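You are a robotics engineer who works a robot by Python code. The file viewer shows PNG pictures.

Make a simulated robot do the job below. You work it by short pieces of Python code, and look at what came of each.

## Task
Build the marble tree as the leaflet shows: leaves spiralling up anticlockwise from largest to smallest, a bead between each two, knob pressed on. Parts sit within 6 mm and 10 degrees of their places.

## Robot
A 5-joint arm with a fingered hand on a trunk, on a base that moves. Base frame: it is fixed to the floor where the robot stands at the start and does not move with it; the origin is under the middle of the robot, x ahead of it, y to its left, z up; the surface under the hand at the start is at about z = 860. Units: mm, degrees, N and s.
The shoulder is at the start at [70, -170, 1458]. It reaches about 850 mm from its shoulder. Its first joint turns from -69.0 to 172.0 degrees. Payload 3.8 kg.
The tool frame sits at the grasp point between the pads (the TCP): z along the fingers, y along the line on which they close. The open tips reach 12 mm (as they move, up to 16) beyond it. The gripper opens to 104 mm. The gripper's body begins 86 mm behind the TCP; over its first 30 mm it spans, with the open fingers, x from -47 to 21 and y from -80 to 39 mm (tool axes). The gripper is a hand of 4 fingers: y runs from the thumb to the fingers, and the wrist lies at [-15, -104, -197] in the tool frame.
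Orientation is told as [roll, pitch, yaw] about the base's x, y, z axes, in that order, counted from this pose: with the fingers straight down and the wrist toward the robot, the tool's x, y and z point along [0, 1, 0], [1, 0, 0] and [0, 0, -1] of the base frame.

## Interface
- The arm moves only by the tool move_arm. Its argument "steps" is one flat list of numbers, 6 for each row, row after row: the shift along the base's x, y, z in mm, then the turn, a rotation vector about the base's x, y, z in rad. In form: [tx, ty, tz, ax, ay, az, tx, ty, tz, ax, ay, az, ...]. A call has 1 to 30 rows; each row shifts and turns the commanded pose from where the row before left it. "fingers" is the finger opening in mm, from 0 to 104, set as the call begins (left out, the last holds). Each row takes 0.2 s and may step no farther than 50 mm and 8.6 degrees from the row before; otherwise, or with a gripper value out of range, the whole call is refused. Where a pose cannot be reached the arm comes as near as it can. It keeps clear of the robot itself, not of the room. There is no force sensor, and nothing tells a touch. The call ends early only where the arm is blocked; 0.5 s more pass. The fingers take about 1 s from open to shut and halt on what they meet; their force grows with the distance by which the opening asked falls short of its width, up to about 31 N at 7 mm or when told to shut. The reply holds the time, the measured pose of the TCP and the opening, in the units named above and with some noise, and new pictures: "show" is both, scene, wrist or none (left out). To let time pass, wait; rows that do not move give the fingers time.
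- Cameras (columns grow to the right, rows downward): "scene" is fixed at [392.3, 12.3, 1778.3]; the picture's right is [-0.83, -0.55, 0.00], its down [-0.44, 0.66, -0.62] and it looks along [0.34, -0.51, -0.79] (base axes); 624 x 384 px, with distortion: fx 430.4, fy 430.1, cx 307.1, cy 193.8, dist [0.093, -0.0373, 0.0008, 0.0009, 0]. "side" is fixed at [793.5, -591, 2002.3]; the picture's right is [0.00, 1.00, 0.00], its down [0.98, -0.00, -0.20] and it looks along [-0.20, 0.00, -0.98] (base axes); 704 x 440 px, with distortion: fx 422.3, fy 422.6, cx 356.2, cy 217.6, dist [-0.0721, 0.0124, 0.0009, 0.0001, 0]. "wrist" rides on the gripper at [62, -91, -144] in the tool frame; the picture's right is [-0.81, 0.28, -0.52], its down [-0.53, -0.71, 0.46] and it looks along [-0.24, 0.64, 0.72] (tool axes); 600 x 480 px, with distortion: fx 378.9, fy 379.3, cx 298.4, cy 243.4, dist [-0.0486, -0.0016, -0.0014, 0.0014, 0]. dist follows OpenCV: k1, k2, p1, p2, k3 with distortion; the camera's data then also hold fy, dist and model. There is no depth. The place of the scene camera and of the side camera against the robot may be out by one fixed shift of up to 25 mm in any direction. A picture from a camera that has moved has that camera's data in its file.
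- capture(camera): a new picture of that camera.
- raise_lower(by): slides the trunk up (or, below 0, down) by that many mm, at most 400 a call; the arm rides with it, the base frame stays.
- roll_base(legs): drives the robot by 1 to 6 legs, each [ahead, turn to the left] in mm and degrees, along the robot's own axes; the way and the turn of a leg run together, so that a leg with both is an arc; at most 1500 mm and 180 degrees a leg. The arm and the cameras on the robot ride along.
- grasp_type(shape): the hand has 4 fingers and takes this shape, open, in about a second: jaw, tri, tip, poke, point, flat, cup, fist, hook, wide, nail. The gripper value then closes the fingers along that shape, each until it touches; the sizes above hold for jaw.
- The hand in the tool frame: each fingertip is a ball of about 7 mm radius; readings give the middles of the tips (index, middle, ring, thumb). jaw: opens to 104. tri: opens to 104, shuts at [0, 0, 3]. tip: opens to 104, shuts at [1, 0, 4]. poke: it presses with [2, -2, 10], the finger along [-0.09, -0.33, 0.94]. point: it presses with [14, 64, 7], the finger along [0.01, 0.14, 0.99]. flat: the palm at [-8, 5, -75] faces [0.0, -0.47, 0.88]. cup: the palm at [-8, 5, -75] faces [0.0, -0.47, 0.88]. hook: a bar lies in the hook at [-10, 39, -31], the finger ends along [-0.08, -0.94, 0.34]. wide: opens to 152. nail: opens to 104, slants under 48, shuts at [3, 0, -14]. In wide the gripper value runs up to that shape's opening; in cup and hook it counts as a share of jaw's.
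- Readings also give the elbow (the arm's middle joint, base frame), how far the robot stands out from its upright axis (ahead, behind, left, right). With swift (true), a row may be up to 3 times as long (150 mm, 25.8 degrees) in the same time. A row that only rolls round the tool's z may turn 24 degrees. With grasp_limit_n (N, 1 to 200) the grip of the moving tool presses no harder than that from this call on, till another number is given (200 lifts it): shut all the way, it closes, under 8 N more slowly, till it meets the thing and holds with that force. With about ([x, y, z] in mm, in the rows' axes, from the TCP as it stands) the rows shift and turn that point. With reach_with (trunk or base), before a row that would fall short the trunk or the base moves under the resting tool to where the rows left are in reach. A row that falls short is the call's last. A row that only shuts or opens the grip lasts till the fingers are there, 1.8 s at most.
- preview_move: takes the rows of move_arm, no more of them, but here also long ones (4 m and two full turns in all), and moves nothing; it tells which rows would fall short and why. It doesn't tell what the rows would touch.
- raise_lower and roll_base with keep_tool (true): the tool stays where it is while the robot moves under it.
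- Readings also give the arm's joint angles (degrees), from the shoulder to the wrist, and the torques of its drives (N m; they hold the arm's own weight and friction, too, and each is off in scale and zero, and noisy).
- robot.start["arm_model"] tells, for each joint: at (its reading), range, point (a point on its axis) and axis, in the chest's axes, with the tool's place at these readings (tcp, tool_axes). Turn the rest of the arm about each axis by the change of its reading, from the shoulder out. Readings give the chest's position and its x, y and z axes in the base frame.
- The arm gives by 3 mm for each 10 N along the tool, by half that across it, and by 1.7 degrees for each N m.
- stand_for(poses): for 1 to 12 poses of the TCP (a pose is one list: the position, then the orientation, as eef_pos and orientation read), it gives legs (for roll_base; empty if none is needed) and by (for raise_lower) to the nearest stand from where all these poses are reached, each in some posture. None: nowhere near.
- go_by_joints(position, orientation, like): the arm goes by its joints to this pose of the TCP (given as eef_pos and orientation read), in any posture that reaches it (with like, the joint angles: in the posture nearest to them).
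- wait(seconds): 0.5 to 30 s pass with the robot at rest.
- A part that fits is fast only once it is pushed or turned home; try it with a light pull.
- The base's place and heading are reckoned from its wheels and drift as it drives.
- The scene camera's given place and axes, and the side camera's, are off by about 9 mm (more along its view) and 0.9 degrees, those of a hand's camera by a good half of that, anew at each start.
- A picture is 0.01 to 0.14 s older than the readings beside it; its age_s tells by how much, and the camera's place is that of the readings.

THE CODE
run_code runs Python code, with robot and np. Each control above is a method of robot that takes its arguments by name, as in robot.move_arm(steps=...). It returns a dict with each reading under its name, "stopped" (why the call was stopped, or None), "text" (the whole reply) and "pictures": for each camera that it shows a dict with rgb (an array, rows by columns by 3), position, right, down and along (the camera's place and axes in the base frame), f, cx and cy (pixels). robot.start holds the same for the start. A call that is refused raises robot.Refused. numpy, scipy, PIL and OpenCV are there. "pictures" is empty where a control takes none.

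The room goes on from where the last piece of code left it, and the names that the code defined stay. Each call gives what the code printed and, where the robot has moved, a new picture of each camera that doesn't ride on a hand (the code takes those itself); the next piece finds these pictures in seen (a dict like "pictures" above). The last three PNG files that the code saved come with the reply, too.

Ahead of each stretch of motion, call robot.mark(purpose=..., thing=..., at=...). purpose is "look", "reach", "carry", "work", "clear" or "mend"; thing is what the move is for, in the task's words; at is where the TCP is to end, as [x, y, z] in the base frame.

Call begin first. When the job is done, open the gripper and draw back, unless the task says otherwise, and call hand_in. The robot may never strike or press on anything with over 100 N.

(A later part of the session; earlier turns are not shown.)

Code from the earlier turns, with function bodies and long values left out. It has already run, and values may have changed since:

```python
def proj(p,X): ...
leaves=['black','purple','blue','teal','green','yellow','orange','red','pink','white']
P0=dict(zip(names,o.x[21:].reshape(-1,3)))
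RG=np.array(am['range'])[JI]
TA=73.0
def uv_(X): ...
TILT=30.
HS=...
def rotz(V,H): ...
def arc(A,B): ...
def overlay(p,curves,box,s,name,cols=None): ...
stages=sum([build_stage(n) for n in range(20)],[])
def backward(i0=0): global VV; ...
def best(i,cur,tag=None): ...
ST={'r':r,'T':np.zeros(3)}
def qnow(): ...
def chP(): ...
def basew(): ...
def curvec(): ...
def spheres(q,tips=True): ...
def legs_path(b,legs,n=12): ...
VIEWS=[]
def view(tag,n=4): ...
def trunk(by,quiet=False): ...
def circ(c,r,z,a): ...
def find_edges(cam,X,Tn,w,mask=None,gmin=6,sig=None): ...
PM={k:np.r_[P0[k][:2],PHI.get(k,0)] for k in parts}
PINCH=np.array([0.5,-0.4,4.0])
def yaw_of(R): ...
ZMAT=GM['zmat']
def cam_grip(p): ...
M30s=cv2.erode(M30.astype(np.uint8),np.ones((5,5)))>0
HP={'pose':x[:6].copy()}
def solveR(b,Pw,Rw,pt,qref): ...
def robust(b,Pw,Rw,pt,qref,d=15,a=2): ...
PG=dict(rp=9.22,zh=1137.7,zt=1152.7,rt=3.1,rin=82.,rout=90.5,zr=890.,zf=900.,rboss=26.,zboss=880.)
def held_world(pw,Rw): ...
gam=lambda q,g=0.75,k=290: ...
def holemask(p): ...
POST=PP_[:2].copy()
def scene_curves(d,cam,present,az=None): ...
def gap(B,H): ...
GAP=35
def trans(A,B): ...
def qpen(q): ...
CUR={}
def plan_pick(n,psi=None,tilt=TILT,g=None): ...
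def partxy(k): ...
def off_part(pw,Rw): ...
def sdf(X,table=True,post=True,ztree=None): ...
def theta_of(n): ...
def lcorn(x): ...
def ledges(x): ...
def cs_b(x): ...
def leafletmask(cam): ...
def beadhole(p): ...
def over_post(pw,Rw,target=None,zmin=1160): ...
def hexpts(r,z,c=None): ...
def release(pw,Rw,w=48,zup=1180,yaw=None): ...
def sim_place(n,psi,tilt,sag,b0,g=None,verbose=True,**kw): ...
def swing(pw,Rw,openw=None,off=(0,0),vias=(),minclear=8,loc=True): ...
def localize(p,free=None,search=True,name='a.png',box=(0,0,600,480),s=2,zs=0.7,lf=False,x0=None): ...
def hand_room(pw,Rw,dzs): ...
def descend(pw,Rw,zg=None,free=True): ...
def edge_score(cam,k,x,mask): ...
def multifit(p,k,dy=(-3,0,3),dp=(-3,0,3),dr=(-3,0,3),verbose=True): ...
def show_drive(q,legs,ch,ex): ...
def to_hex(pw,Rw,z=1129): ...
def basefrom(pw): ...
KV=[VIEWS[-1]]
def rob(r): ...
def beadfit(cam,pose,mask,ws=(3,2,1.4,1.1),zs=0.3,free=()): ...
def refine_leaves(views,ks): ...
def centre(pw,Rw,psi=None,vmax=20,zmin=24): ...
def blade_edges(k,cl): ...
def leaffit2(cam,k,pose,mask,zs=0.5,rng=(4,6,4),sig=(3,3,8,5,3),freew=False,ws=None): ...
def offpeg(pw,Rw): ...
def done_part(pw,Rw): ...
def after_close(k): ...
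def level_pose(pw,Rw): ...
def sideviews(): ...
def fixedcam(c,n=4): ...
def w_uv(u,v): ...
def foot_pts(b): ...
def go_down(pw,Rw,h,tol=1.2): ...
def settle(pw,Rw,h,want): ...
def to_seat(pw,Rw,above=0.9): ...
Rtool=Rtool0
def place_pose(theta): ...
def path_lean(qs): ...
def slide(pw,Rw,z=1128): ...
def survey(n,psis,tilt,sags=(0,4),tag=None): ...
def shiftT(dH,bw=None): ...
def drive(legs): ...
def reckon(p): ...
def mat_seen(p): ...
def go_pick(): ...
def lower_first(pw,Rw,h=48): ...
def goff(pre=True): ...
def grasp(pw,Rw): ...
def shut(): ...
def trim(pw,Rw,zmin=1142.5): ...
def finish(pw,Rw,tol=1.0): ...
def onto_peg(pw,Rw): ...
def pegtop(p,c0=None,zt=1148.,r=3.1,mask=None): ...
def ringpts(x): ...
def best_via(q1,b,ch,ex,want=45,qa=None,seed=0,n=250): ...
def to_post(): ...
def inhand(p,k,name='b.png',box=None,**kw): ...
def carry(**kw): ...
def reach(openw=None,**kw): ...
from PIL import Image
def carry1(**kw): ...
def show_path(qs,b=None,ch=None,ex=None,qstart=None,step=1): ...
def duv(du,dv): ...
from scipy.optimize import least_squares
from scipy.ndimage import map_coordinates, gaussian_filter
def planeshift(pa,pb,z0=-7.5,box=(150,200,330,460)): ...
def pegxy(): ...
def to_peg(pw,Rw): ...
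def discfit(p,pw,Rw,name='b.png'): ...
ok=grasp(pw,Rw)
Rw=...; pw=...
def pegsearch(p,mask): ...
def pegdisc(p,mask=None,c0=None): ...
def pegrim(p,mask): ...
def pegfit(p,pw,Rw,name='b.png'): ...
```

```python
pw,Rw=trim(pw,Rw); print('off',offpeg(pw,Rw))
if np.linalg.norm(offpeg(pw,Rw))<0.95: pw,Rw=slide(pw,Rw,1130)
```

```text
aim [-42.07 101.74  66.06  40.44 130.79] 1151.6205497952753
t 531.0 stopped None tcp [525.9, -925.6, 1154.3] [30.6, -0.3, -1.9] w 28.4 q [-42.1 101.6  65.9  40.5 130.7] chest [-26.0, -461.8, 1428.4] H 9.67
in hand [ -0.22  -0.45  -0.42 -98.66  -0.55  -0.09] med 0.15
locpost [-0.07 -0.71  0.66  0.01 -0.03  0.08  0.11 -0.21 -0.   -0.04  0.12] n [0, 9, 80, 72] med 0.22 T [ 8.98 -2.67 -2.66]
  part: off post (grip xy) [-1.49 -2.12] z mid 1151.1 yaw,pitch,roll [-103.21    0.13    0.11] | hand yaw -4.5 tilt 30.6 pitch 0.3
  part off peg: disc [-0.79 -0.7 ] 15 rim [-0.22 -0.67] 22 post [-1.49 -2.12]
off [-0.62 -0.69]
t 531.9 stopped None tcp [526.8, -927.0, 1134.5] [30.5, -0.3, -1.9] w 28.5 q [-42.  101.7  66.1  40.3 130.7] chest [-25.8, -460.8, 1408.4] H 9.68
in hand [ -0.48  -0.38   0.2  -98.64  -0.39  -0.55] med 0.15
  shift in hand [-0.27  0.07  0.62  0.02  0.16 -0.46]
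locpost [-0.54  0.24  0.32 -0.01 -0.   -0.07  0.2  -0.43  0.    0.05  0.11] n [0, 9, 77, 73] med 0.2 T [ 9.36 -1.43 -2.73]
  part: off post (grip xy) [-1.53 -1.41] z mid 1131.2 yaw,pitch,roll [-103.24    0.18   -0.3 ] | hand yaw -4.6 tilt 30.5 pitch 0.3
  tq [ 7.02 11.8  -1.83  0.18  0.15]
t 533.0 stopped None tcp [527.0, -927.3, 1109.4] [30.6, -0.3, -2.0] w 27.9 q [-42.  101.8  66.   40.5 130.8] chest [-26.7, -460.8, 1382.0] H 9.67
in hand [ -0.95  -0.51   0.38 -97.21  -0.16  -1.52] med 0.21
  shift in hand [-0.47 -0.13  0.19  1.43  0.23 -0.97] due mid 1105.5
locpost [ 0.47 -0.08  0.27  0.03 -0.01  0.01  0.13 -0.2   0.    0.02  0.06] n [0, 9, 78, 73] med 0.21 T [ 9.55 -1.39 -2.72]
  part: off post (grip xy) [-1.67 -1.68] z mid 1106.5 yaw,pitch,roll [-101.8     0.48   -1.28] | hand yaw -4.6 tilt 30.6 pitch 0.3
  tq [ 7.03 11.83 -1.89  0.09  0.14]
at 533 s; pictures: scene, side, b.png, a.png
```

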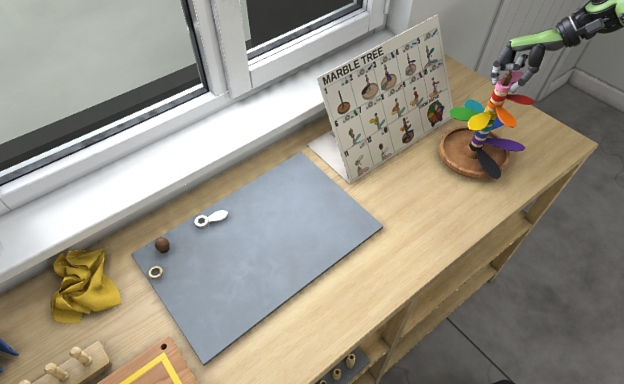

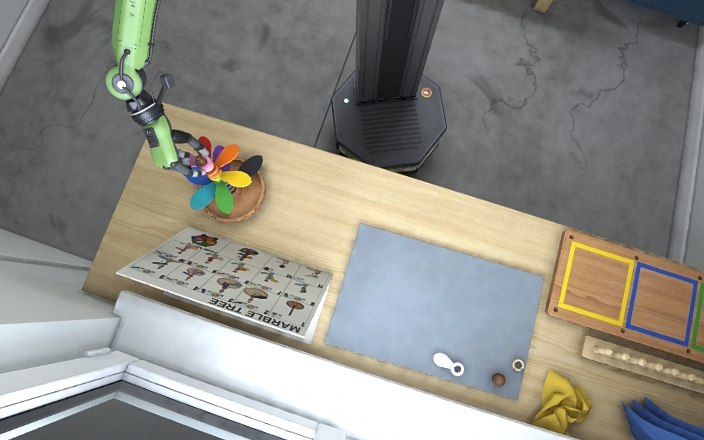

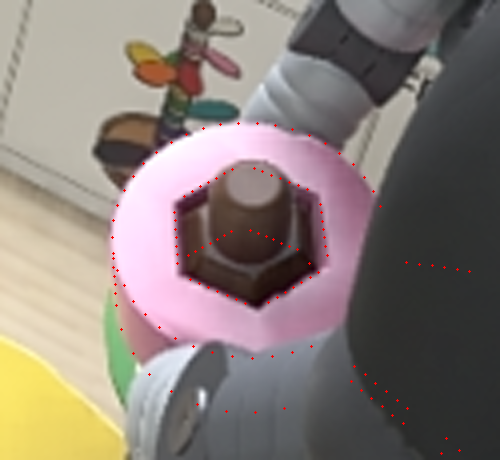

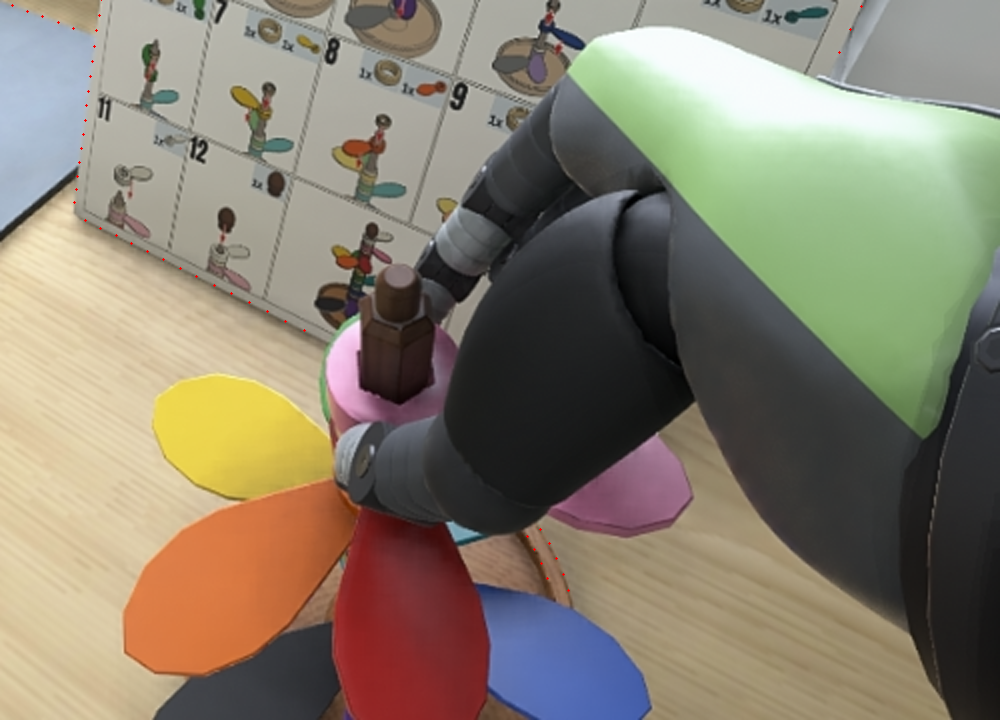

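```python
pw,Rw=done_part(pw,Rw)
g=best(34,curvec()); print(uv_(np.r_[PM['b7'][:2],0]),uv_(np.r_[P0['knob'][:2],0]),g)
for psi in (-30,-20,-10,0,10):
    plan_pick(17,psi,TILT,g); o=CUR['arc']
    if o is None: continue
    X,rr=spheres(o[4]); X=rotz(X,o[3][2])+np.r_[o[3][:2],0]; low=ZMAT+7-o[5]; kn=np.r_[P0['knob'][:2],ZMAT+24]
    print('    room',[(round(float((sdf(X+[0,0,low+d],table=False)-rr).min())),int((sdf(X+[0,0,low+d],table=False)-rr).argmin())) for d in (0,20,40,60,100,150)],'chest low',round(low),'knob',(np.linalg.norm(X+[0,0,low]-kn,axis=1)-rr-17).min().round())
```

```text
t 534.5 stopped None tcp [526.8, -927.7, 1109.0] [30.6, -0.2, -2.0] w 46.7 q [-42.  101.7  66.   40.5 130.8] chest [-26.6, -461.3, 1382.0] H 9.67
tips [-0.6, 30.0, 4.0] [-0.1, -32.7, 2.4] tq [7.68, 12.53, 0.96, -1.91, 0.22, 0.21, 0.21]
in hand [ -1.52   0.18   0.36 -97.29   3.42  -4.02] med 0.23
  part: off post (grip xy) [-2.24 -0.99] z mid 1106.4 yaw,pitch,roll [-101.87    4.06   -3.78] | hand yaw -4.6 tilt 30.6 pitch 0.3
t 535.9 stopped None tcp [525.4, -926.7, 1182.3] [30.6, -0.2, -2.0] w 46.8 q [-42.1 101.6  66.1  40.3 130.7] chest [-26.2, -461.0, 1455.7] H 9.67
locpost [ 2.    0.07  0.54 -0.08  0.02  0.04 -0.22 -0.78 -0.   -0.07  0.  ] n [5, 1, 86, 67] med 0.24 T [11.08 -0.89 -2.68]
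pinch [ 492.49 -948.53 1178.94]
placed pink z mid 1104.9 (due 1104.0) yaw 618.5 (due 616.7) pitch 5.1 roll -1.4 med 0.05
b7     pick  uvH [ 202. -272.   80.] ch 1253.0 q [-50.  82.  46.  13. 161.] psi 0.0 tag 0.0 rel [ 283. -806. -374.] arc [221.  73.  -0.]
b7     place uvH [ 176. -313.   -9.] ch 1399.0 q [-42. 105.  76.  24. 140.] psi -30.0 tag 0.0 rel [ 505. -524. -280.] arc [-54. -89.  -5.]
white  pick  uvH [ 197. -300.   61.] ch 1352.0 q [ 23.  48.  33. -45. 114.] psi -58.0 tag -130.0 rel [ 423. -754. -473.] arc [26. 70. -4.]
white  place uvH [    2. -1022.    55.] ch 1423.0 q [-44. 100.  63.  23. 147.] psi 17.0 tag -130.0 rel [ 475. -632. -293.] arc [-749.   -5.    0.]
knob   pick  uvH [ 187. -236.   64.] ch 1327.0 q [ 28.  50.  30. -50. 113.] psi -60.0 tag 0.0 rel [ 417. -779. -437.] arc [809.   9.  -1.]
knob   place uvH [ 203. -223.  -12.] ch 1445.0 q [-44. 102.  73.  14. 149.] psi -50.0 tag 0.0 rel [ 499. -583. -301.] arc [ 22. -77.  -1.]
[[969.54 103.14   0.  ]] [[1019.4    58.84    0.  ]] [ 113.66 -318.86   79.69 1252.93  -49.5    82.5    45.5    12.82  160.75    0.      0.      3.85  282.89 -806.06 -374.08]
no arc (np.float64(220.804951084774), np.float64(72.69460375404566), np.float64(-0.3802535325856127))
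no arc (np.float64(220.804951084774), np.float64(72.69460375404566), np.float64(-0.3802535325856127))
arc 247 80.6 (resid -0) cost 5.3 q [-47.  70.  38.   9. 162.] z -433 [-454 -412] dq 3.9 gap 36
b7 psi -10 tag 0.0 drive clear 27 swing clear 84 fingers 23.5 hover z 1022
    room [(33, 17), (34, 17), (42, 17), (50, 1), (62, 1), (86, 17)] chest low 1311 knob -7.0
arc 221 77.2 (resid -0) cost 3.3 q [-48.  77.  36.  19. 159.] z -380 [-401 -356] dq 3.5 gap 42
b7 psi 0 tag 0.0 drive clear 26 swing clear 117 fingers 29.0 hover z 1076
    room [(28, 17), (29, 17), (38, 17), (49, 1), (61, 1), (87, 17)] chest low 1257 knob -11.0
arc 203 72.7 (resid -0) cost 3.8 q [-48.  86.  34.  30. 157.] z -315 [-341 -283] dq 5.0 gap 44
b7 psi 10 tag 0.0 drive clear 25 swing clear 146 fingers 34.7 hover z 1141
    room [(23, 17), (24, 17), (34, 17), (48, 10), (60, 9), (89, 0)] chest low 1192 knob -8.0
at 536 s; pictures: scene, side, a.png
```

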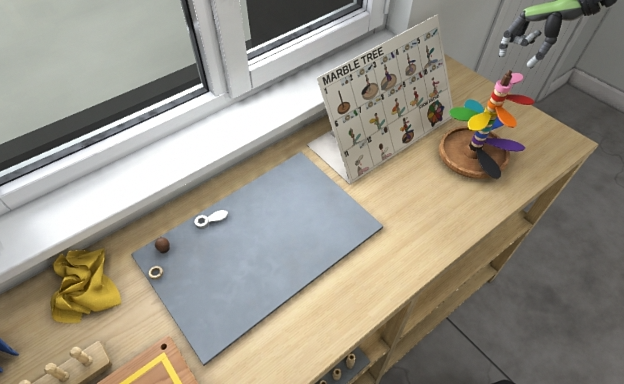

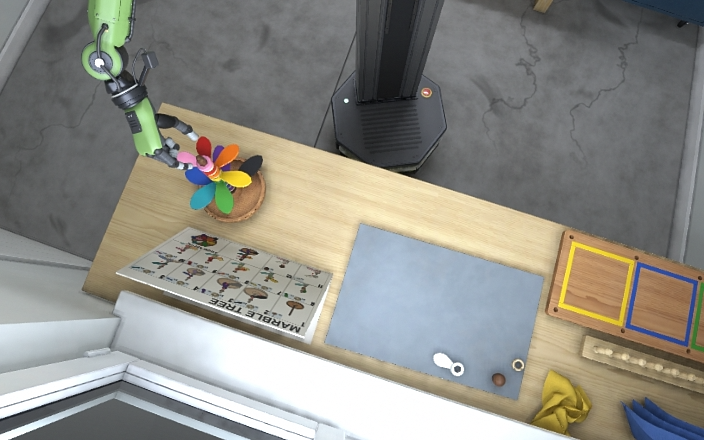

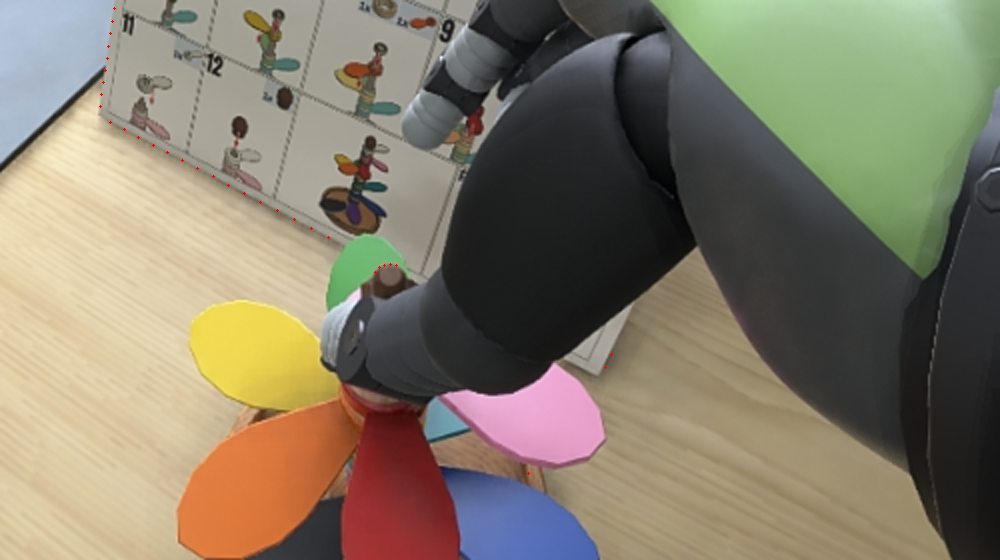

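```python
kn=np.r_[P0['knob'][:2],ZMAT+22]; C=[]
for i,v in enumerate(VIEWS):
    if 'cam' not in v: continue
    cam=v['cam']; d=np.linalg.norm(cam['position']-kn); 
    if (kn-cam['position'])@np.array(cam['along'])<=0: continue
    uv=proj(cam,kn[None])[0]
    if 25<uv[0]<575 and 25<uv[1]<455 and not M30s[int(uv[1]),int(uv[0])] and d<420: C.append(i); print(i,v['tag'],round(d),uv.round(),'elev',round(np.degrees(np.arcsin((cam['position'][2]-kn[2])/d))),'az',round(np.degrees(np.arctan2(*(cam['position']-kn)[1::-1]))))
```

```text
2 black hover 320 [ 31. 235.] elev 38 az 140
7 black lifted 348 [ 64. 241.] elev 41 az 138
55 b5 lowered 357 [375. 127.] elev 33 az -170
56 b5 hover 341 [295. 157.] elev 36 az -154
57 b5 low 313 [297. 103.] elev 29 az -155
58 b5 gripped 313 [297. 103.] elev 29 az -155
96 teal hover 312 [184. 189.] elev 37 az -148
97 teal centred 311 [187. 185.] elev 37 az -149
98 teal low 290 [175. 146.] elev 31 az -149
99 teal settled 289 [175. 144.] elev 31 az -149
100 teal gripped 289 [176. 144.] elev 31 az -149
111 b4 hover 367 [384. 143.] elev 32 az -140
112 b4 low 346 [394.  98.] elev 26 az -140
113 b4 settled 346 [395.  98.] elev 26 az -140
114 b4 levelled 345 [399.  92.] elev 26 az -140
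115 b4 gripped 345 [399.  93.] elev 26 az -140
142 b3 hover 397 [352. 107.] elev 29 az -133
143 b3 centred 395 [355. 103.] elev 28 az -134
144 b3 low 381 [360.  68.] elev 23 az -134
145 b3 gripped 381 [360.  68.] elev 23 az -134
190 orange hover 262 [ 69. 331.] elev 53 az 146
191 orange centred 258 [ 60. 326.] elev 52 az 147
251 pink hover 363 [122. 198.] elev 36 az 167
252 pink low 330 [ 93. 135.] elev 27 az 167
253 pink gripped 330 [ 92. 134.] elev 27 az 167
at 536 s; pictures: none, as the robot has not moved
```

```python
def knob_curves(cl,K,n=48):
    """outline in the knob's own frame (origin: middle of its bottom); cl = camera place there; K=(zc,a,b,rc)"""
    zc,a,b,rc=K[:4]; S=np.array([a,a,b]); c=(cl-[0,0,zc])/S; d=np.linalg.norm(c); u=c/d; e1=np.cross(u,[0,0,1.]); e1/=np.linalg.norm(e1); e2=np.cross(e1,u)
    t=np.linspace(0,2*np.pi,n,endpoint=False); r=np.sqrt(1-1/d**2); P=u/d+r*(np.cos(t)[:,None]*e1+np.sin(t)[:,None]*e2); T=(-np.sin(t)[:,None]*e1+np.cos(t)[:,None]*e2)*S
    X=P*S+[0,0,zc]; az=np.degrees(np.arctan2(cl[1],cl[0])); Xc,Tc=circ([0,0],rc,0.3,az+np.linspace(-80,80,11))
    return np.r_[X,Xc],np.r_[T/np.linalg.norm(T,axis=1)[:,None],Tc],np.r_[np.sin(t)>-0.55,np.ones(11,bool)]
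sel=[2,56,57,96,98,111,112,190,191,251,252]
x=np.r_[P0['knob'][:2],24,16,17,11.]
def kpts(x,cam):
    o=np.r_[x[:2],ZMAT]; X,T,use=knob_curves(cam['position']-o,x[2:]); return (X+o)[use],T[use]
for w in (7,5,3,2,1.5):
    E=[find_edges(VIEWS[i]['cam'],*kpts(x,VIEWS[i]['cam']),w,M30s,gmin=8) for i in sel]
    f=lambda x:np.concatenate([rob((((proj(VIEWS[i]['cam'],kpts(x,VIEWS[i]['cam'])[0])-e)*n_).sum(1)/(0.25*w+0.1))[ok]) for i,(e,n_,ok) in zip(sel,E)])
    o=least_squares(f,x); x=o.x; print(x,np.median(np.abs(o.fun))*(0.25*w+0.1))
KN=x.copy(); tiles=[]
for i in sel[:1]+sel[2:]:
    v=VIEWS[i]; uv=proj(v['cam'],kpts(x,v['cam'])[0]); c=uv.mean(0).astype(int); c=np.clip(c,40,[559,439]); tiles.append(overlay(gam(v,.7),[uv],(c[0]-40,c[1]-40,c[0]+40,c[1]+40),4,None))
Image.fromarray(np.vstack([np.hstack(tiles[:5]),np.hstack(tiles[5:])])).save('a.png')
```

```text
[ 990.94 -241.71   21.01   15.92   17.46   12.1 ] 0.28182668705799213
[ 990.9  -241.73   20.56   16.2    17.94   12.12] 0.2746079102774584
[ 990.91 -241.73   20.46   16.18   18.13   12.13] 0.2515149079916188
[ 990.94 -241.71   20.37   16.18   18.26   12.15] 0.24699278266449165
[ 990.95 -241.71   20.34   16.18   18.3    12.15] 0.23875533351997955
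at 536 s; pictures: a.png
```

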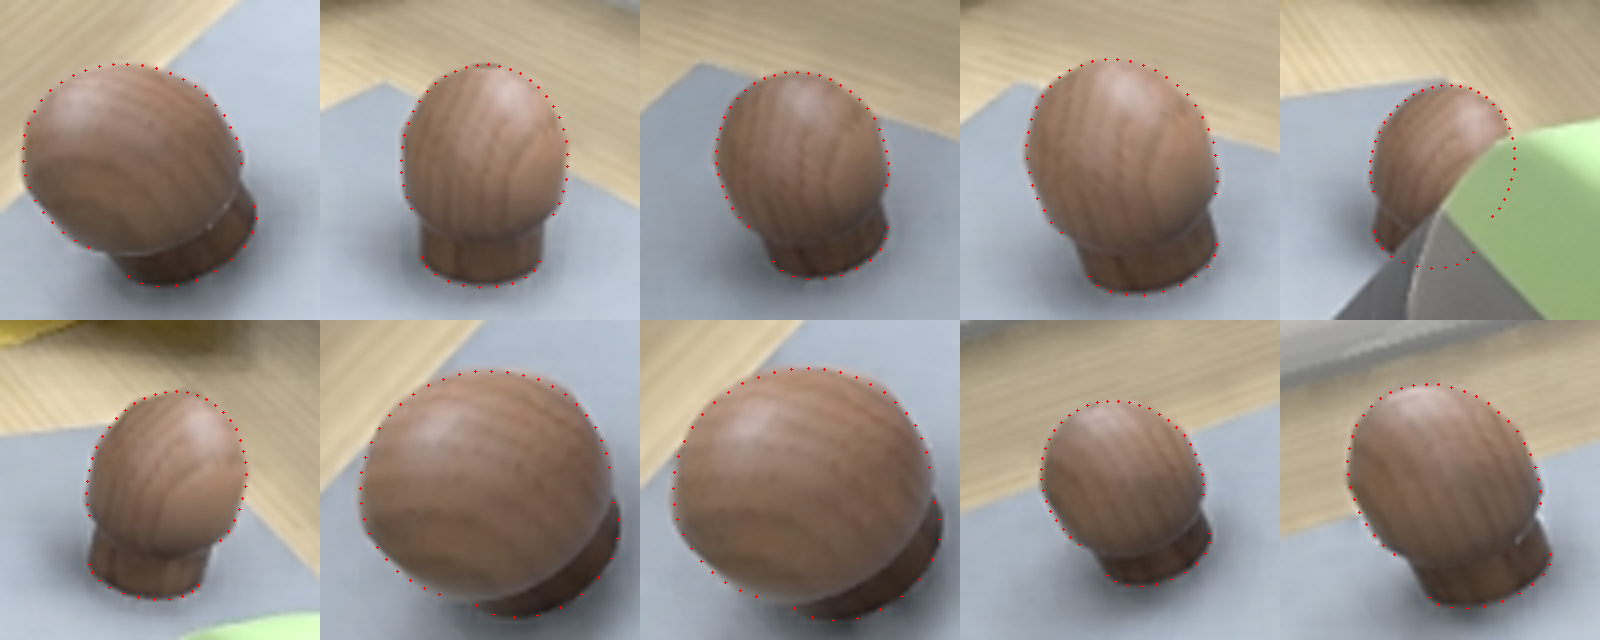

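```python
P0['knob']=np.r_[KN[:2],P0['knob'][2:]] if len(P0['knob'])>2 else KN[:2].copy()
def knob_room(xy,psi,tilt,h,opn=True):
    R=Rtool(psi,tilt); H_=np.r_[HS,[[0,30,4,7.5],[0,-31,3,7.5],[-8,-3,-50,8],[-25,-6,-57,8]]]; X=np.r_[xy,ZMAT+h]+(H_[:,:3]-PINCH)@R.T
    d=np.linalg.norm(X-np.r_[KN[:2],ZMAT+21],axis=1)-H_[:,3]-17.5; return round(d.min()),int(d.argmin())
S=stages[34]; c=trans(curvec()[None],S)[0]+VV[34]
for psi in np.unique(S[:,9]):
    j=np.where(S[:,9]==psi)[0]; i=j[c[j].argmin()]; print(psi,'knob',knob_room(PM['b7'][:2],psi,30,7),'cost',round(c[i],2),S[i,:9].round(),np.round(arc(basew(),S[i])))
```

```text
-70.0 knob (5, 0) cost 44.46 [  99. -308.   72. 1278.   26.   52.   40.  -71.  126.] [213.  65.  32.]
-60.0 knob (0, 0) cost 41.06 [ 115. -332.   77. 1361.   20.   50.   28.  -51.  127.] [211.  70.  -6.]
-50.0 knob (-3, 0) cost 40.58 [ 114. -335.   71. 1350.   20.   48.   38.  -50.  117.] [206.  64.   3.]
-40.0 knob (-2, 0) cost 52.5 [ 160.   63.   71. 1355.  -42.   60.   26.   10.  161.] [507.  64. 284.]
-30.0 knob (2, 0) cost 47.99 [ 124.  -66.   79. 1340.  -44.   62.   28.   10.  163.] [412.  72. 180.]
-20.0 knob (0, 9) cost 44.46 [ 135. -212.   89. 1376.  -37.   58.   23.   11.  155.] [327.  82.  37.]
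-10.0 knob (-7, 9) cost 41.51 [ 115. -305.   87. 1303.  -50.   72.   40.    7.  165.] [236.  80.  -5.]
0.0 knob (-9, 9) cost 39.74 [ 114. -319.   80. 1253.  -50.   82.   46.   13.  161.] [221.  73.  -0.]
10.0 knob (-7, 7) cost 40.46 [ 116. -305.   83. 1241.  -44.   78.   30.   32.  149.] [234.  76.   2.]
20.0 knob (-5, 7) cost 43.85 [ 138. -231.   67. 1186.  -44.   90.   43.   38.  143.] [290.  60.  79.]
at 536 s; pictures: none, as the robot has not moved
```

```python
print(GAP,RG)
for psi in range(-150,80,10): print(psi,knob_room(PM['b7'][:2],psi,30,7),end='; ')
```

```text
35 [[ -66.  170.]
 [ -23.  147.]
 [   2.  144.]
 [-115.  115.]
 [-172.  172.]]
-150 (50, 18); -140 (45, 17); -130 (40, 17); -120 (35, 17); -110 (30, 17); -100 (25, 17); -90 (19, 0); -80 (12, 0); -70 (5, 0); -60 (0, 0); -50 (-3, 0); -40 (-2, 0); -30 (2, 0); -20 (0, 9); -10 (-7, 9); 0 (-9, 9); 10 (-7, 7); 20 (-5, 7); 30 (0, 7); 40 (4, 20); 50 (7, 20); 60 (12, 20); 70 (7, 4);
at 536 s; pictures: none, as the robot has not moved
```

```python
def search_stand(b0,Pw,Rw_,pt,zlo,zhi,arange,trange,qref,low=None,top=6):
    out=[]
    for a in arange:
        for t in trange:
            pa=legs_path(b0,[(a,t)],8); b=pa[-1]; gp=gap(pa[1:,:2],pa[1:,2]).min()
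            if gp<GAP: continue
            q,z=solveR(b,Pw,Rw_,pt,qref)
            if q is None or not(zlo<z<zhi): continue
            rb=robust(b,Pw,Rw_,pt,q,12,1.8)
            if rb is None: continue
            q,z,z0,z1,dq=rb; c=dq/2+(z1-z0)/60+qpen(q)+max(0,zlo-z0)/4+max(0,GAP+10-gp)/8+abs(a)/400+abs(t)/60
            out.append((c,a,t,b,q,z,z0,z1,dq,gp))
    out.sort(key=lambda o:o[0]); return out[:top]
for psi in (-110,-100,-90,-85,-80):
    r_=search_stand(basew(),PM['b7'],Rtool(psi,30),PINCH,-555,-200,np.arange(100,520,15.),np.arange(50,135,3.),np.array([26,50,30,-80,145.]),top=2)
    for o in r_:
        X,rr=spheres(o[4]); X=rotz(X,o[3][2])+np.r_[o[3][:2],0]; low=ZMAT+7-o[5]; d=sdf(X+[0,0,low],table=False)-rr
        print(psi,'c %.1f arc %.0f %.0f'%o[:3],'uv',uv_(np.r_[o[3][:2],0])[0,:2].round(),round(o[3][2]),o[4].round(),'z %.0f [%.0f %.0f] dq %.1f gap %.0f'%o[5:],'room',round(d.min()),d.argmin())
```

```text
-100 c 11.6 arc 235 80 uv [ 194. -256.] 87 [ 38.  66.  14. -83. 140.] z -321 [-361 -247] dq 8.8 gap 40 room 2 3
-100 c 26.7 arc 235 83 uv [ 189. -255.] 90 [ 40.  70.   8. -81. 138.] z -300 [-311 -71] dq 31.8 gap 43 room 2 3
-90 c 7.3 arc 220 74 uv [ 199. -271.] 81 [ 32.  58.  26. -81. 138.] z -365 [-399 -318] dq 6.6 gap 38 room 5 3
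-90 c 7.9 arc 220 77 uv [ 194. -270.] 84 [ 34.  61.  17. -75. 138.] z -372 [-403 -332] dq 5.5 gap 42 room 5 3
-85 c 6.5 arc 205 74 uv [ 192. -284.] 81 [ 32.  59.  27. -78. 134.] z -361 [-395 -313] dq 6.6 gap 44 room 7 3
-85 c 6.7 arc 220 74 uv [ 199. -271.] 81 [ 30.  56.  23. -73. 137.] z -403 [-429 -371] dq 6.0 gap 38 room 7 3
-80 c 5.8 arc 205 74 uv [ 192. -284.] 81 [ 30.  57.  23. -70. 134.] z -398 [-425 -366] dq 5.9 gap 44 room 9 3
-80 c 6.3 arc 190 74 uv [ 185. -296.] 81 [ 33.  59.  26. -75. 130.] z -356 [-391 -307] dq 6.4 gap 51 room 9 3
at 536 s; pictures: none, as the robot has not moved
```

```python
v=VIEWS[2]
for i in (55,56,96,111,142):
    pass
def ray_to(cam,uv,z):
    f=lambda xy:(proj(cam,np.array([[xy[0],xy[1],z]]))[0]-uv); return least_squares(f,[950.,-150]).x
vv=[v for v in VIEWS if v['tag']=='b8 stand'][-1]; cam=vv['cam']
for nm,uv in (('cloth tip',(567,563)),('cloth left',(517,487)),('rack corner',(393,587)),('rack corner2',(452,557)),('board corner',(445,722)),('cloth near',(605,545))):
    xy=ray_to(cam,np.array(uv)/2-0.25,868); print(nm,xy,uv_(np.r_[xy,0])[0,:2].round(),'dist',np.linalg.norm(xy-PM['b7'][:2]).round())
R=Rtool(-88,30); X=np.r_[PM['b7'][:2],ZMAT+7]+(np.r_[HS[:,:3],[[0,-31,3],[0,30,4]]]-PINCH)@R.T
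print(np.c_[uv_(X),np.r_[HS[:,3],7,7]].round()[[3,4,5,12,13,16,17,18]])
print(TA)
```

```text
cloth tip [972.69 -95.62] [958. 193.] dist 91.0
cloth left [1015.72  -16.9 ] [976. 281.] dist 178.0
rack corner [883.46   2.58] [844. 261.] dist 201.0
rack corner2 [929.38 -17.14] [894. 255.] dist 170.0
board corner [820.95 -98.92] [814. 145.] dist 161.0
cloth near [1003.34 -111.26] [992. 187.] dist 87.0
[[ 943.  138.  900.   10.]
 [ 930.  140.  920.   14.]
 [ 917.  132.  946.   20.]
 [ 898.   99.  969.   36.]
 [ 873.  128.  990.   40.]
 [ 915.  193. 1051.   32.]
 [ 959.  132.  878.    7.]
 [ 979.   74.  877.    7.]]
73.0
at 536 s; pictures: none, as the robot has not moved
```

```python
psi=-88
r_=search_stand(basew(),PM['b7'],Rtool(psi,30),PINCH,-555,-200,np.arange(180,250,5.),np.arange(66,84,1.),np.array([26,50,30,-80,145.]),top=3)
for o in r_: print('c %.1f arc %.0f %.0f'%o[:3],o[4].round(),'z %.0f [%.0f %.0f] dq %.1f gap %.0f'%o[5:])
o=r_[0]; g=np.r_[o[3],1300,o[4],psi,0,0,0,0,0]
CUR.update(n=17,k='b7',g=g,psi=psi,tilt=30,tag=0,zg=ZMAT+8.3,arc=o,legs=None)
show_drive(qnow(),[o[1:3]],chP()[2],None)
g2=best(35,np.r_[o[3],1300,o[4],0,0,0,0,0,0]); print(g2.round(), arc(o[3],g2))
pw,Rw=go_pick()
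b=basefrom(pw); q,z=solveR(b,partxy('b7')+goff(),Rtool(psi,30),PINCH,o[4]); print(q,z+chP()[2])
vs=best_via(q,b,chP()[2],None,n=400); show_path(vs+[q],b,step=2)
```

```text
c 6.4 arc 210 76 [ 34.  60.  21. -77. 136.] z -359 [-393 -311] dq 6.0 gap 45
c 6.5 arc 215 75 [ 33.  59.  23. -77. 137.] z -371 [-403 -329] dq 6.1 gap 41
c 6.6 arc 210 75 [ 33.  60.  24. -79. 136.] z -356 [-391 -304] dq 6.4 gap 44
[(29, 18), (56, 18), (68, 18), (135, 9), (119, 9), (134, 10), (185, 13), (218, 19), (239, 19), (254, 17), (239, 1), (197, 11), (203, 11)] gap [162. 149. 140. 132. 104.  81.  64.  52.  46.  45.  50.  49.  45.]
[  -2. -417.   -3. 1423.  -44.  108.   88.   -0.  153.  -40.    0.    3.  525. -501. -304.] (np.float64(-154.15250481086122), np.float64(-86.36268133568245), np.float64(-7.052111417972299))
t 539.6 stopped None tcp [682.6, 113.6, 1182.2] [30.6, -0.4, 75.1] w 46.8 q [-42.1 101.7  66.   40.5 130.8] chest [104.3, -321.6, 1457.9] H 86.66
seen 0 base [ 100.23 -327.01   82.67] planned [ 101.22 -322.34   82.99]
[ 33.95  60.49  23.09 -78.7  135.53] 1104.824281082834
plain: clear 31 len 733 lean 34 | via [array([ 10.,  56.,  43., -61., 136.])] clear 69 len 456 lean 14
[-42. 100.  66.  39. 131.] tcp [ 665.  271. 1179.] min 195 11 lean 1
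[-39.  94.  66.  28. 132.] tcp [ 708.  271. 1155.] min 167 11 lean 5
[-36.  86.  65.  17. 133.] tcp [ 758.  266. 1129.] min 148 1 lean 8
[-31.  79.  64.   5. 134.] tcp [ 806.  255. 1104.] min 125 1 lean 11
[-26.  73.  62.  -6. 135.] tcp [ 849.  239. 1080.] min 121 18 lean 13
[-20.  67.  59. -18. 135.] tcp [ 885.  220. 1058.] min 95 18 lean 14
[-13.  62.  56. -31. 136.] tcp [ 912.  200. 1040.] min 78 18 lean 13
[ -5.  59.  51. -43. 136.] tcp [ 929.  183. 1030.] min 69 18 lean 12
[  5.  56.  46. -55. 136.] tcp [ 941.  170. 1036.] min 76 18 lean 10
[ 16.  57.  39. -67. 136.] tcp [ 952.  154. 1060.] min 102 18 lean 7
[ 28.  59.  29. -75. 136.] tcp [ 965.  122. 1091.] min 139 18 lean 3
[ 34.  60.  23. -79. 136.] tcp [ 968.  101. 1108.] min 151 17 lean 0
least 69
at 540 s; pictures: scene, side
```

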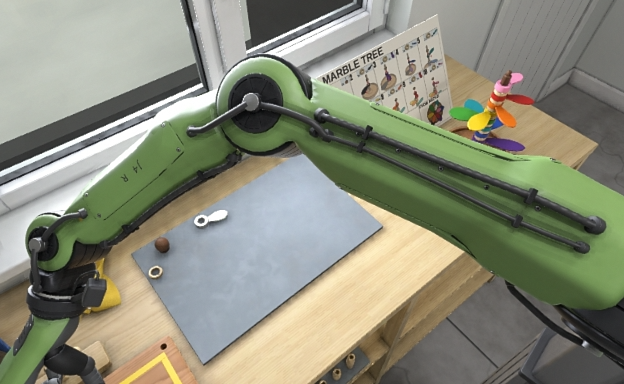

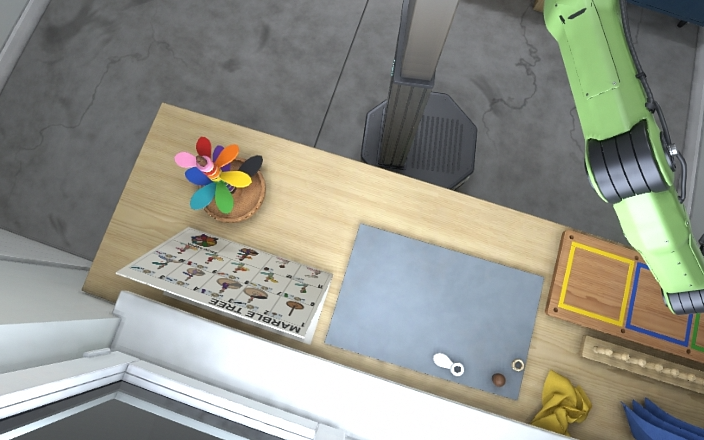

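```python
pw,Rw=swing(pw,Rw,openw=44,off=goff(),vias=vs); KV.append(VIEWS[-1])
e=off_part(pw,Rw)
if np.linalg.norm(e)<8:
    trunk(ZMAT+62-(pw+Rw@PINCH)[2]); p=view('b7 lowered',8); pw,Rw=localize(p,search=False,name='a.png',zs=0.5); off_part(pw,Rw); KV.append(p)
```

```text
to [ 33.95  60.49  23.09 -78.7  135.53] hover z 1105 clear 69
t 544.7 stopped None tcp [946.4, -120.3, 1106.6] [29.8, -0.1, -83.9] w 43.8 q [ 34.   60.5  23.1 -78.8 135.3] chest [104.1, -321.2, 1457.5] H 86.66
loc [ 2.72 -0.27  0.09 -0.02  0.02 -0.37  0.    0.    0.  ] n 76 med 0.2 T [22.48  6.75 -4.35] pinch [ 958.75 -185.44 1103.36] yaw -88.2 tilt 29.8 pitch 0.1
  pinch off part (grip xy) [0.65 1.4 ] above mat 233.0
  pinch off part (grip xy) [0.65 1.4 ] above mat 233.0
t 547.2 stopped None tcp [945.4, -122.3, 936.0] [30.0, 0.1, -84.0] w 43.8 q [ 34.1  60.5  22.8 -78.5 135.5] chest [104.0, -319.9, 1287.1] H 86.66
loc [-0.18 -2.23 -0.57  0.42 -0.11  0.37  0.    0.    0.  ] n 63 med 0.16 T [21.07 -1.55 -3.98] pinch [ 958.4  -188.06  932.44] yaw -88.0 tilt 30.1 pitch -0.5
  pinch off part (grip xy) [3.26 0.95] above mat 62.1
at 547 s; pictures: scene, side, b.png, a.png
```

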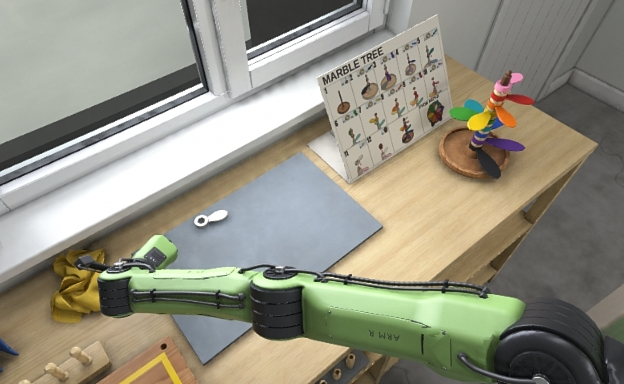

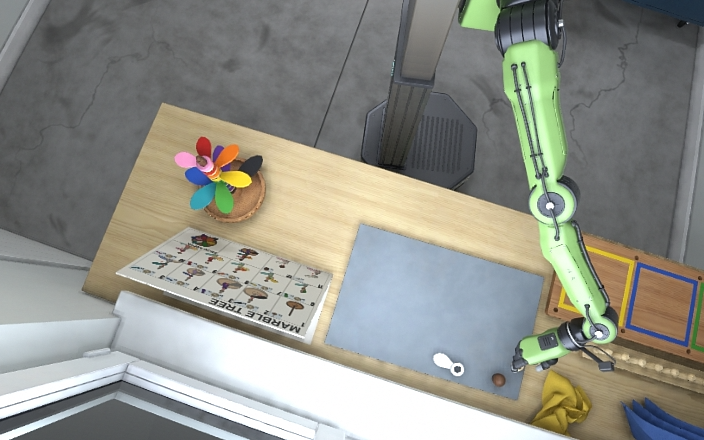

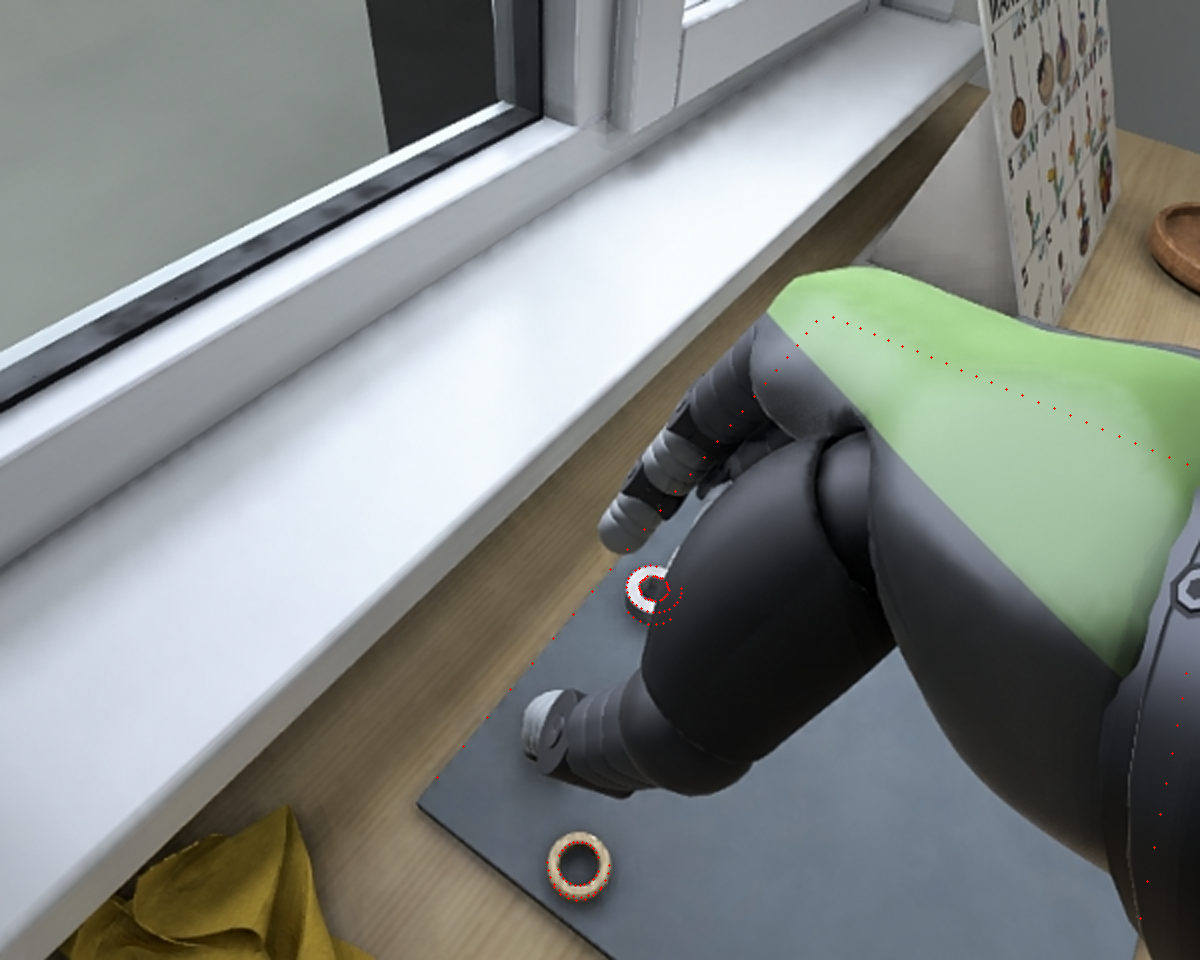

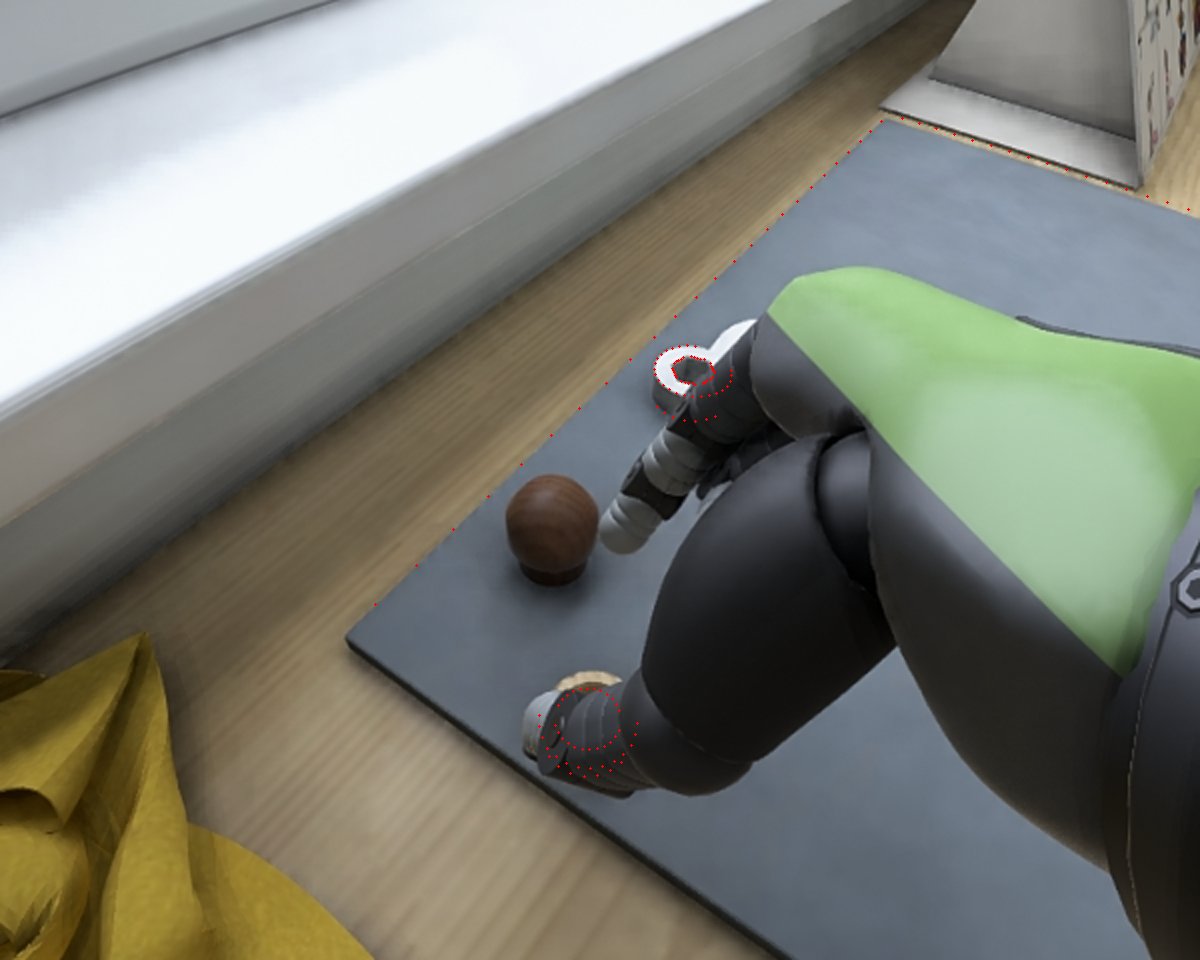

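```python
_sc_old=globals().get('_sc_old',scene_curves)
def scene_curves(m,cam,pres,az):
    d=_sc_old(m,cam,pres,az)
    if KNOB_ON[0]: d['knob']=kpts(KN,cam)
    return d
KNOB_ON=[True]
ST['T']=VIEWS[-2]['T'].copy(); print(ST['T'])
pw,Rw=localize(VIEWS[-2],search=True,name=None); off_part(pw,Rw)
pw,Rw=localize(VIEWS[-1],search=True,name='a.png',zs=0.5); off_part(pw,Rw)
```

```text
[22.48  6.75 -4.35]
loc [-0.08  0.08  0.15 -0.02  0.02  0.02  0.    0.    0.  ] n 76 med 0.22 T [22.32  6.45 -4.33] pinch [ 958.67 -185.35 1103.42] yaw -88.2 tilt 29.8 pitch 0.1
  pinch off part (grip xy) [0.56 1.32] above mat 233.1
loc [ 0.71 -0.44 -0.33  0.02  0.04  0.02  0.    0.    0.  ] n 99 med 0.16 T [22.98  5.74 -4.31] pinch [ 959.2  -186.22  932.67] yaw -88.3 tilt 29.9 pitch -0.1
  pinch off part (grip xy) [1.44 1.83] above mat 62.3
at 547 s; pictures: a.png
```

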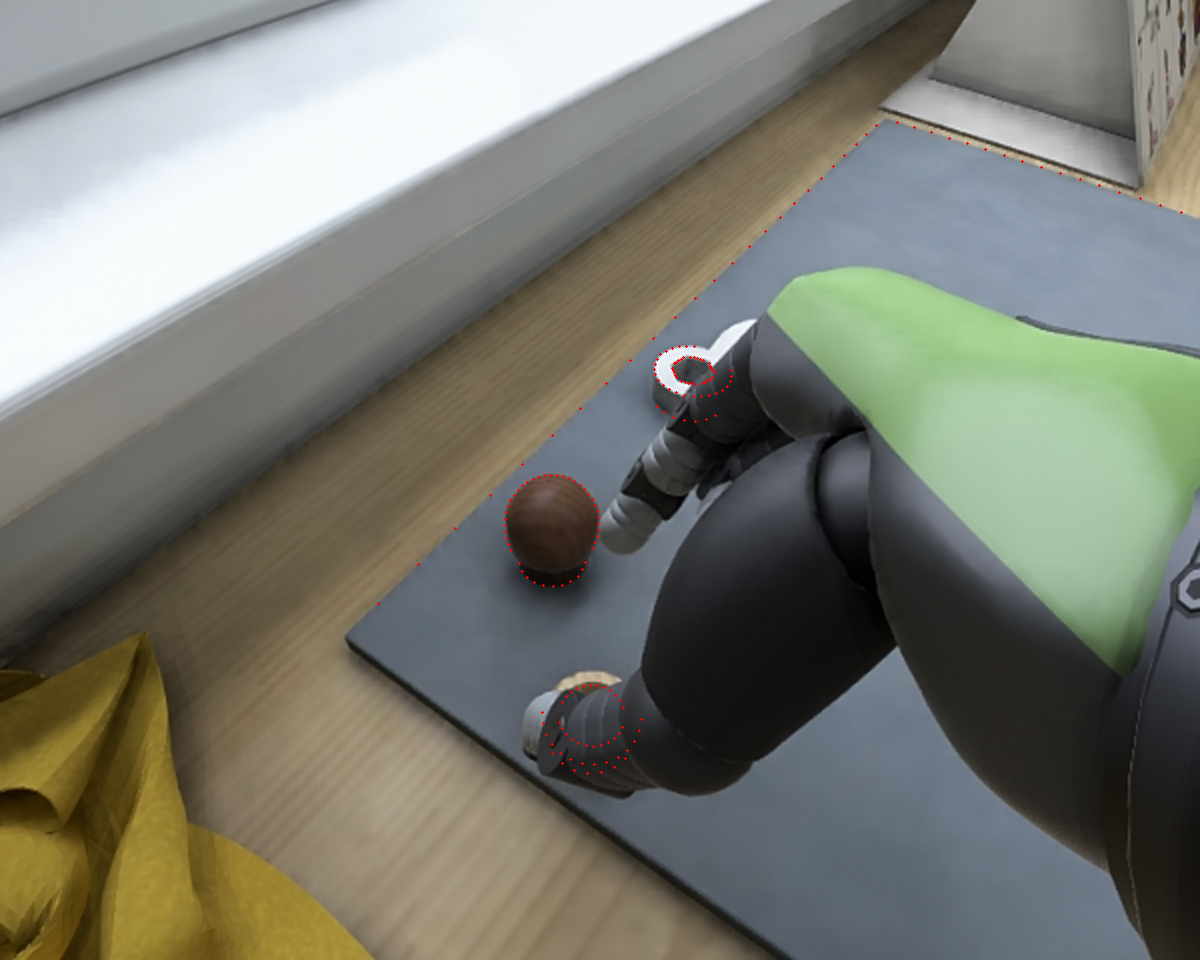

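```python
PM['b7'][0]+=0.55
pw,Rw=centre(pw,Rw); pw,Rw=descend(pw,Rw,ZMAT+7.1)
cg=cam_grip(VIEWS[-1]); x,mm,X=beadfit(cg,np.array([-1.5,0,-2,0,0,0.]),M30s,zs=10); print(x,mm,ST['r']['fingertips'],ST['r']['joint torques'])
```

```text
centre [ 33.7   60.27  22.99 -78.5  135.89] 929.872883652815
t 547.7 stopped None tcp [944.1, -119.6, 932.4] [29.9, 0.0, -83.9] w 43.8 q [ 33.9  60.2  22.8 -78.4 135.8] chest [104.3, -319.7, 1287.1] H 86.66
loc [-0.28 -0.61 -0.33  0.06  0.03 -0.04  0.    0.    0.  ] n 98 med 0.23 T [22.83  5.79 -4.35] pinch [ 957.65 -185.2   929.1 ] yaw -88.3 tilt 29.9 pitch -0.1
  pinch off part (grip xy) [ 0.36 -0.24] above mat 58.8
t 548.7 stopped None tcp [945.8, -121.0, 882.0] [29.9, -0.1, -84.0] w 43.8 q [ 34.   60.4  23.  -78.8 135.6] chest [103.5, -318.7, 1232.4] H 86.66
dtq [ 0.34  1.01  0.58 -0.11 -0.07]
loc [-0.12  0.65 -0.36  0.18  0.01  0.12 -0.98  0.14  0.  ] n 175 med 0.28 T [22.3   4.43 -4.23] pinch [ 958.18 -185.23  878.07] yaw -88.3 tilt 29.9 pitch -0.1
  pinch off part (grip xy) [0.58 1.25] above mat 7.7
[-0.51 -1.19 -1.85  0.    1.23 -0.88] 0.18773888051461468 [[0.6, 28.8, 5.3], [-8.8, -3.6, -46.3], [-25.2, -6.2, -54.8], [-0.1, -29.9, 2.8]] [7.34, 15.6, 1.04, 4.91, 0.22, 0.07, 0.17]
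at 549 s; pictures: scene, side, a.png
```

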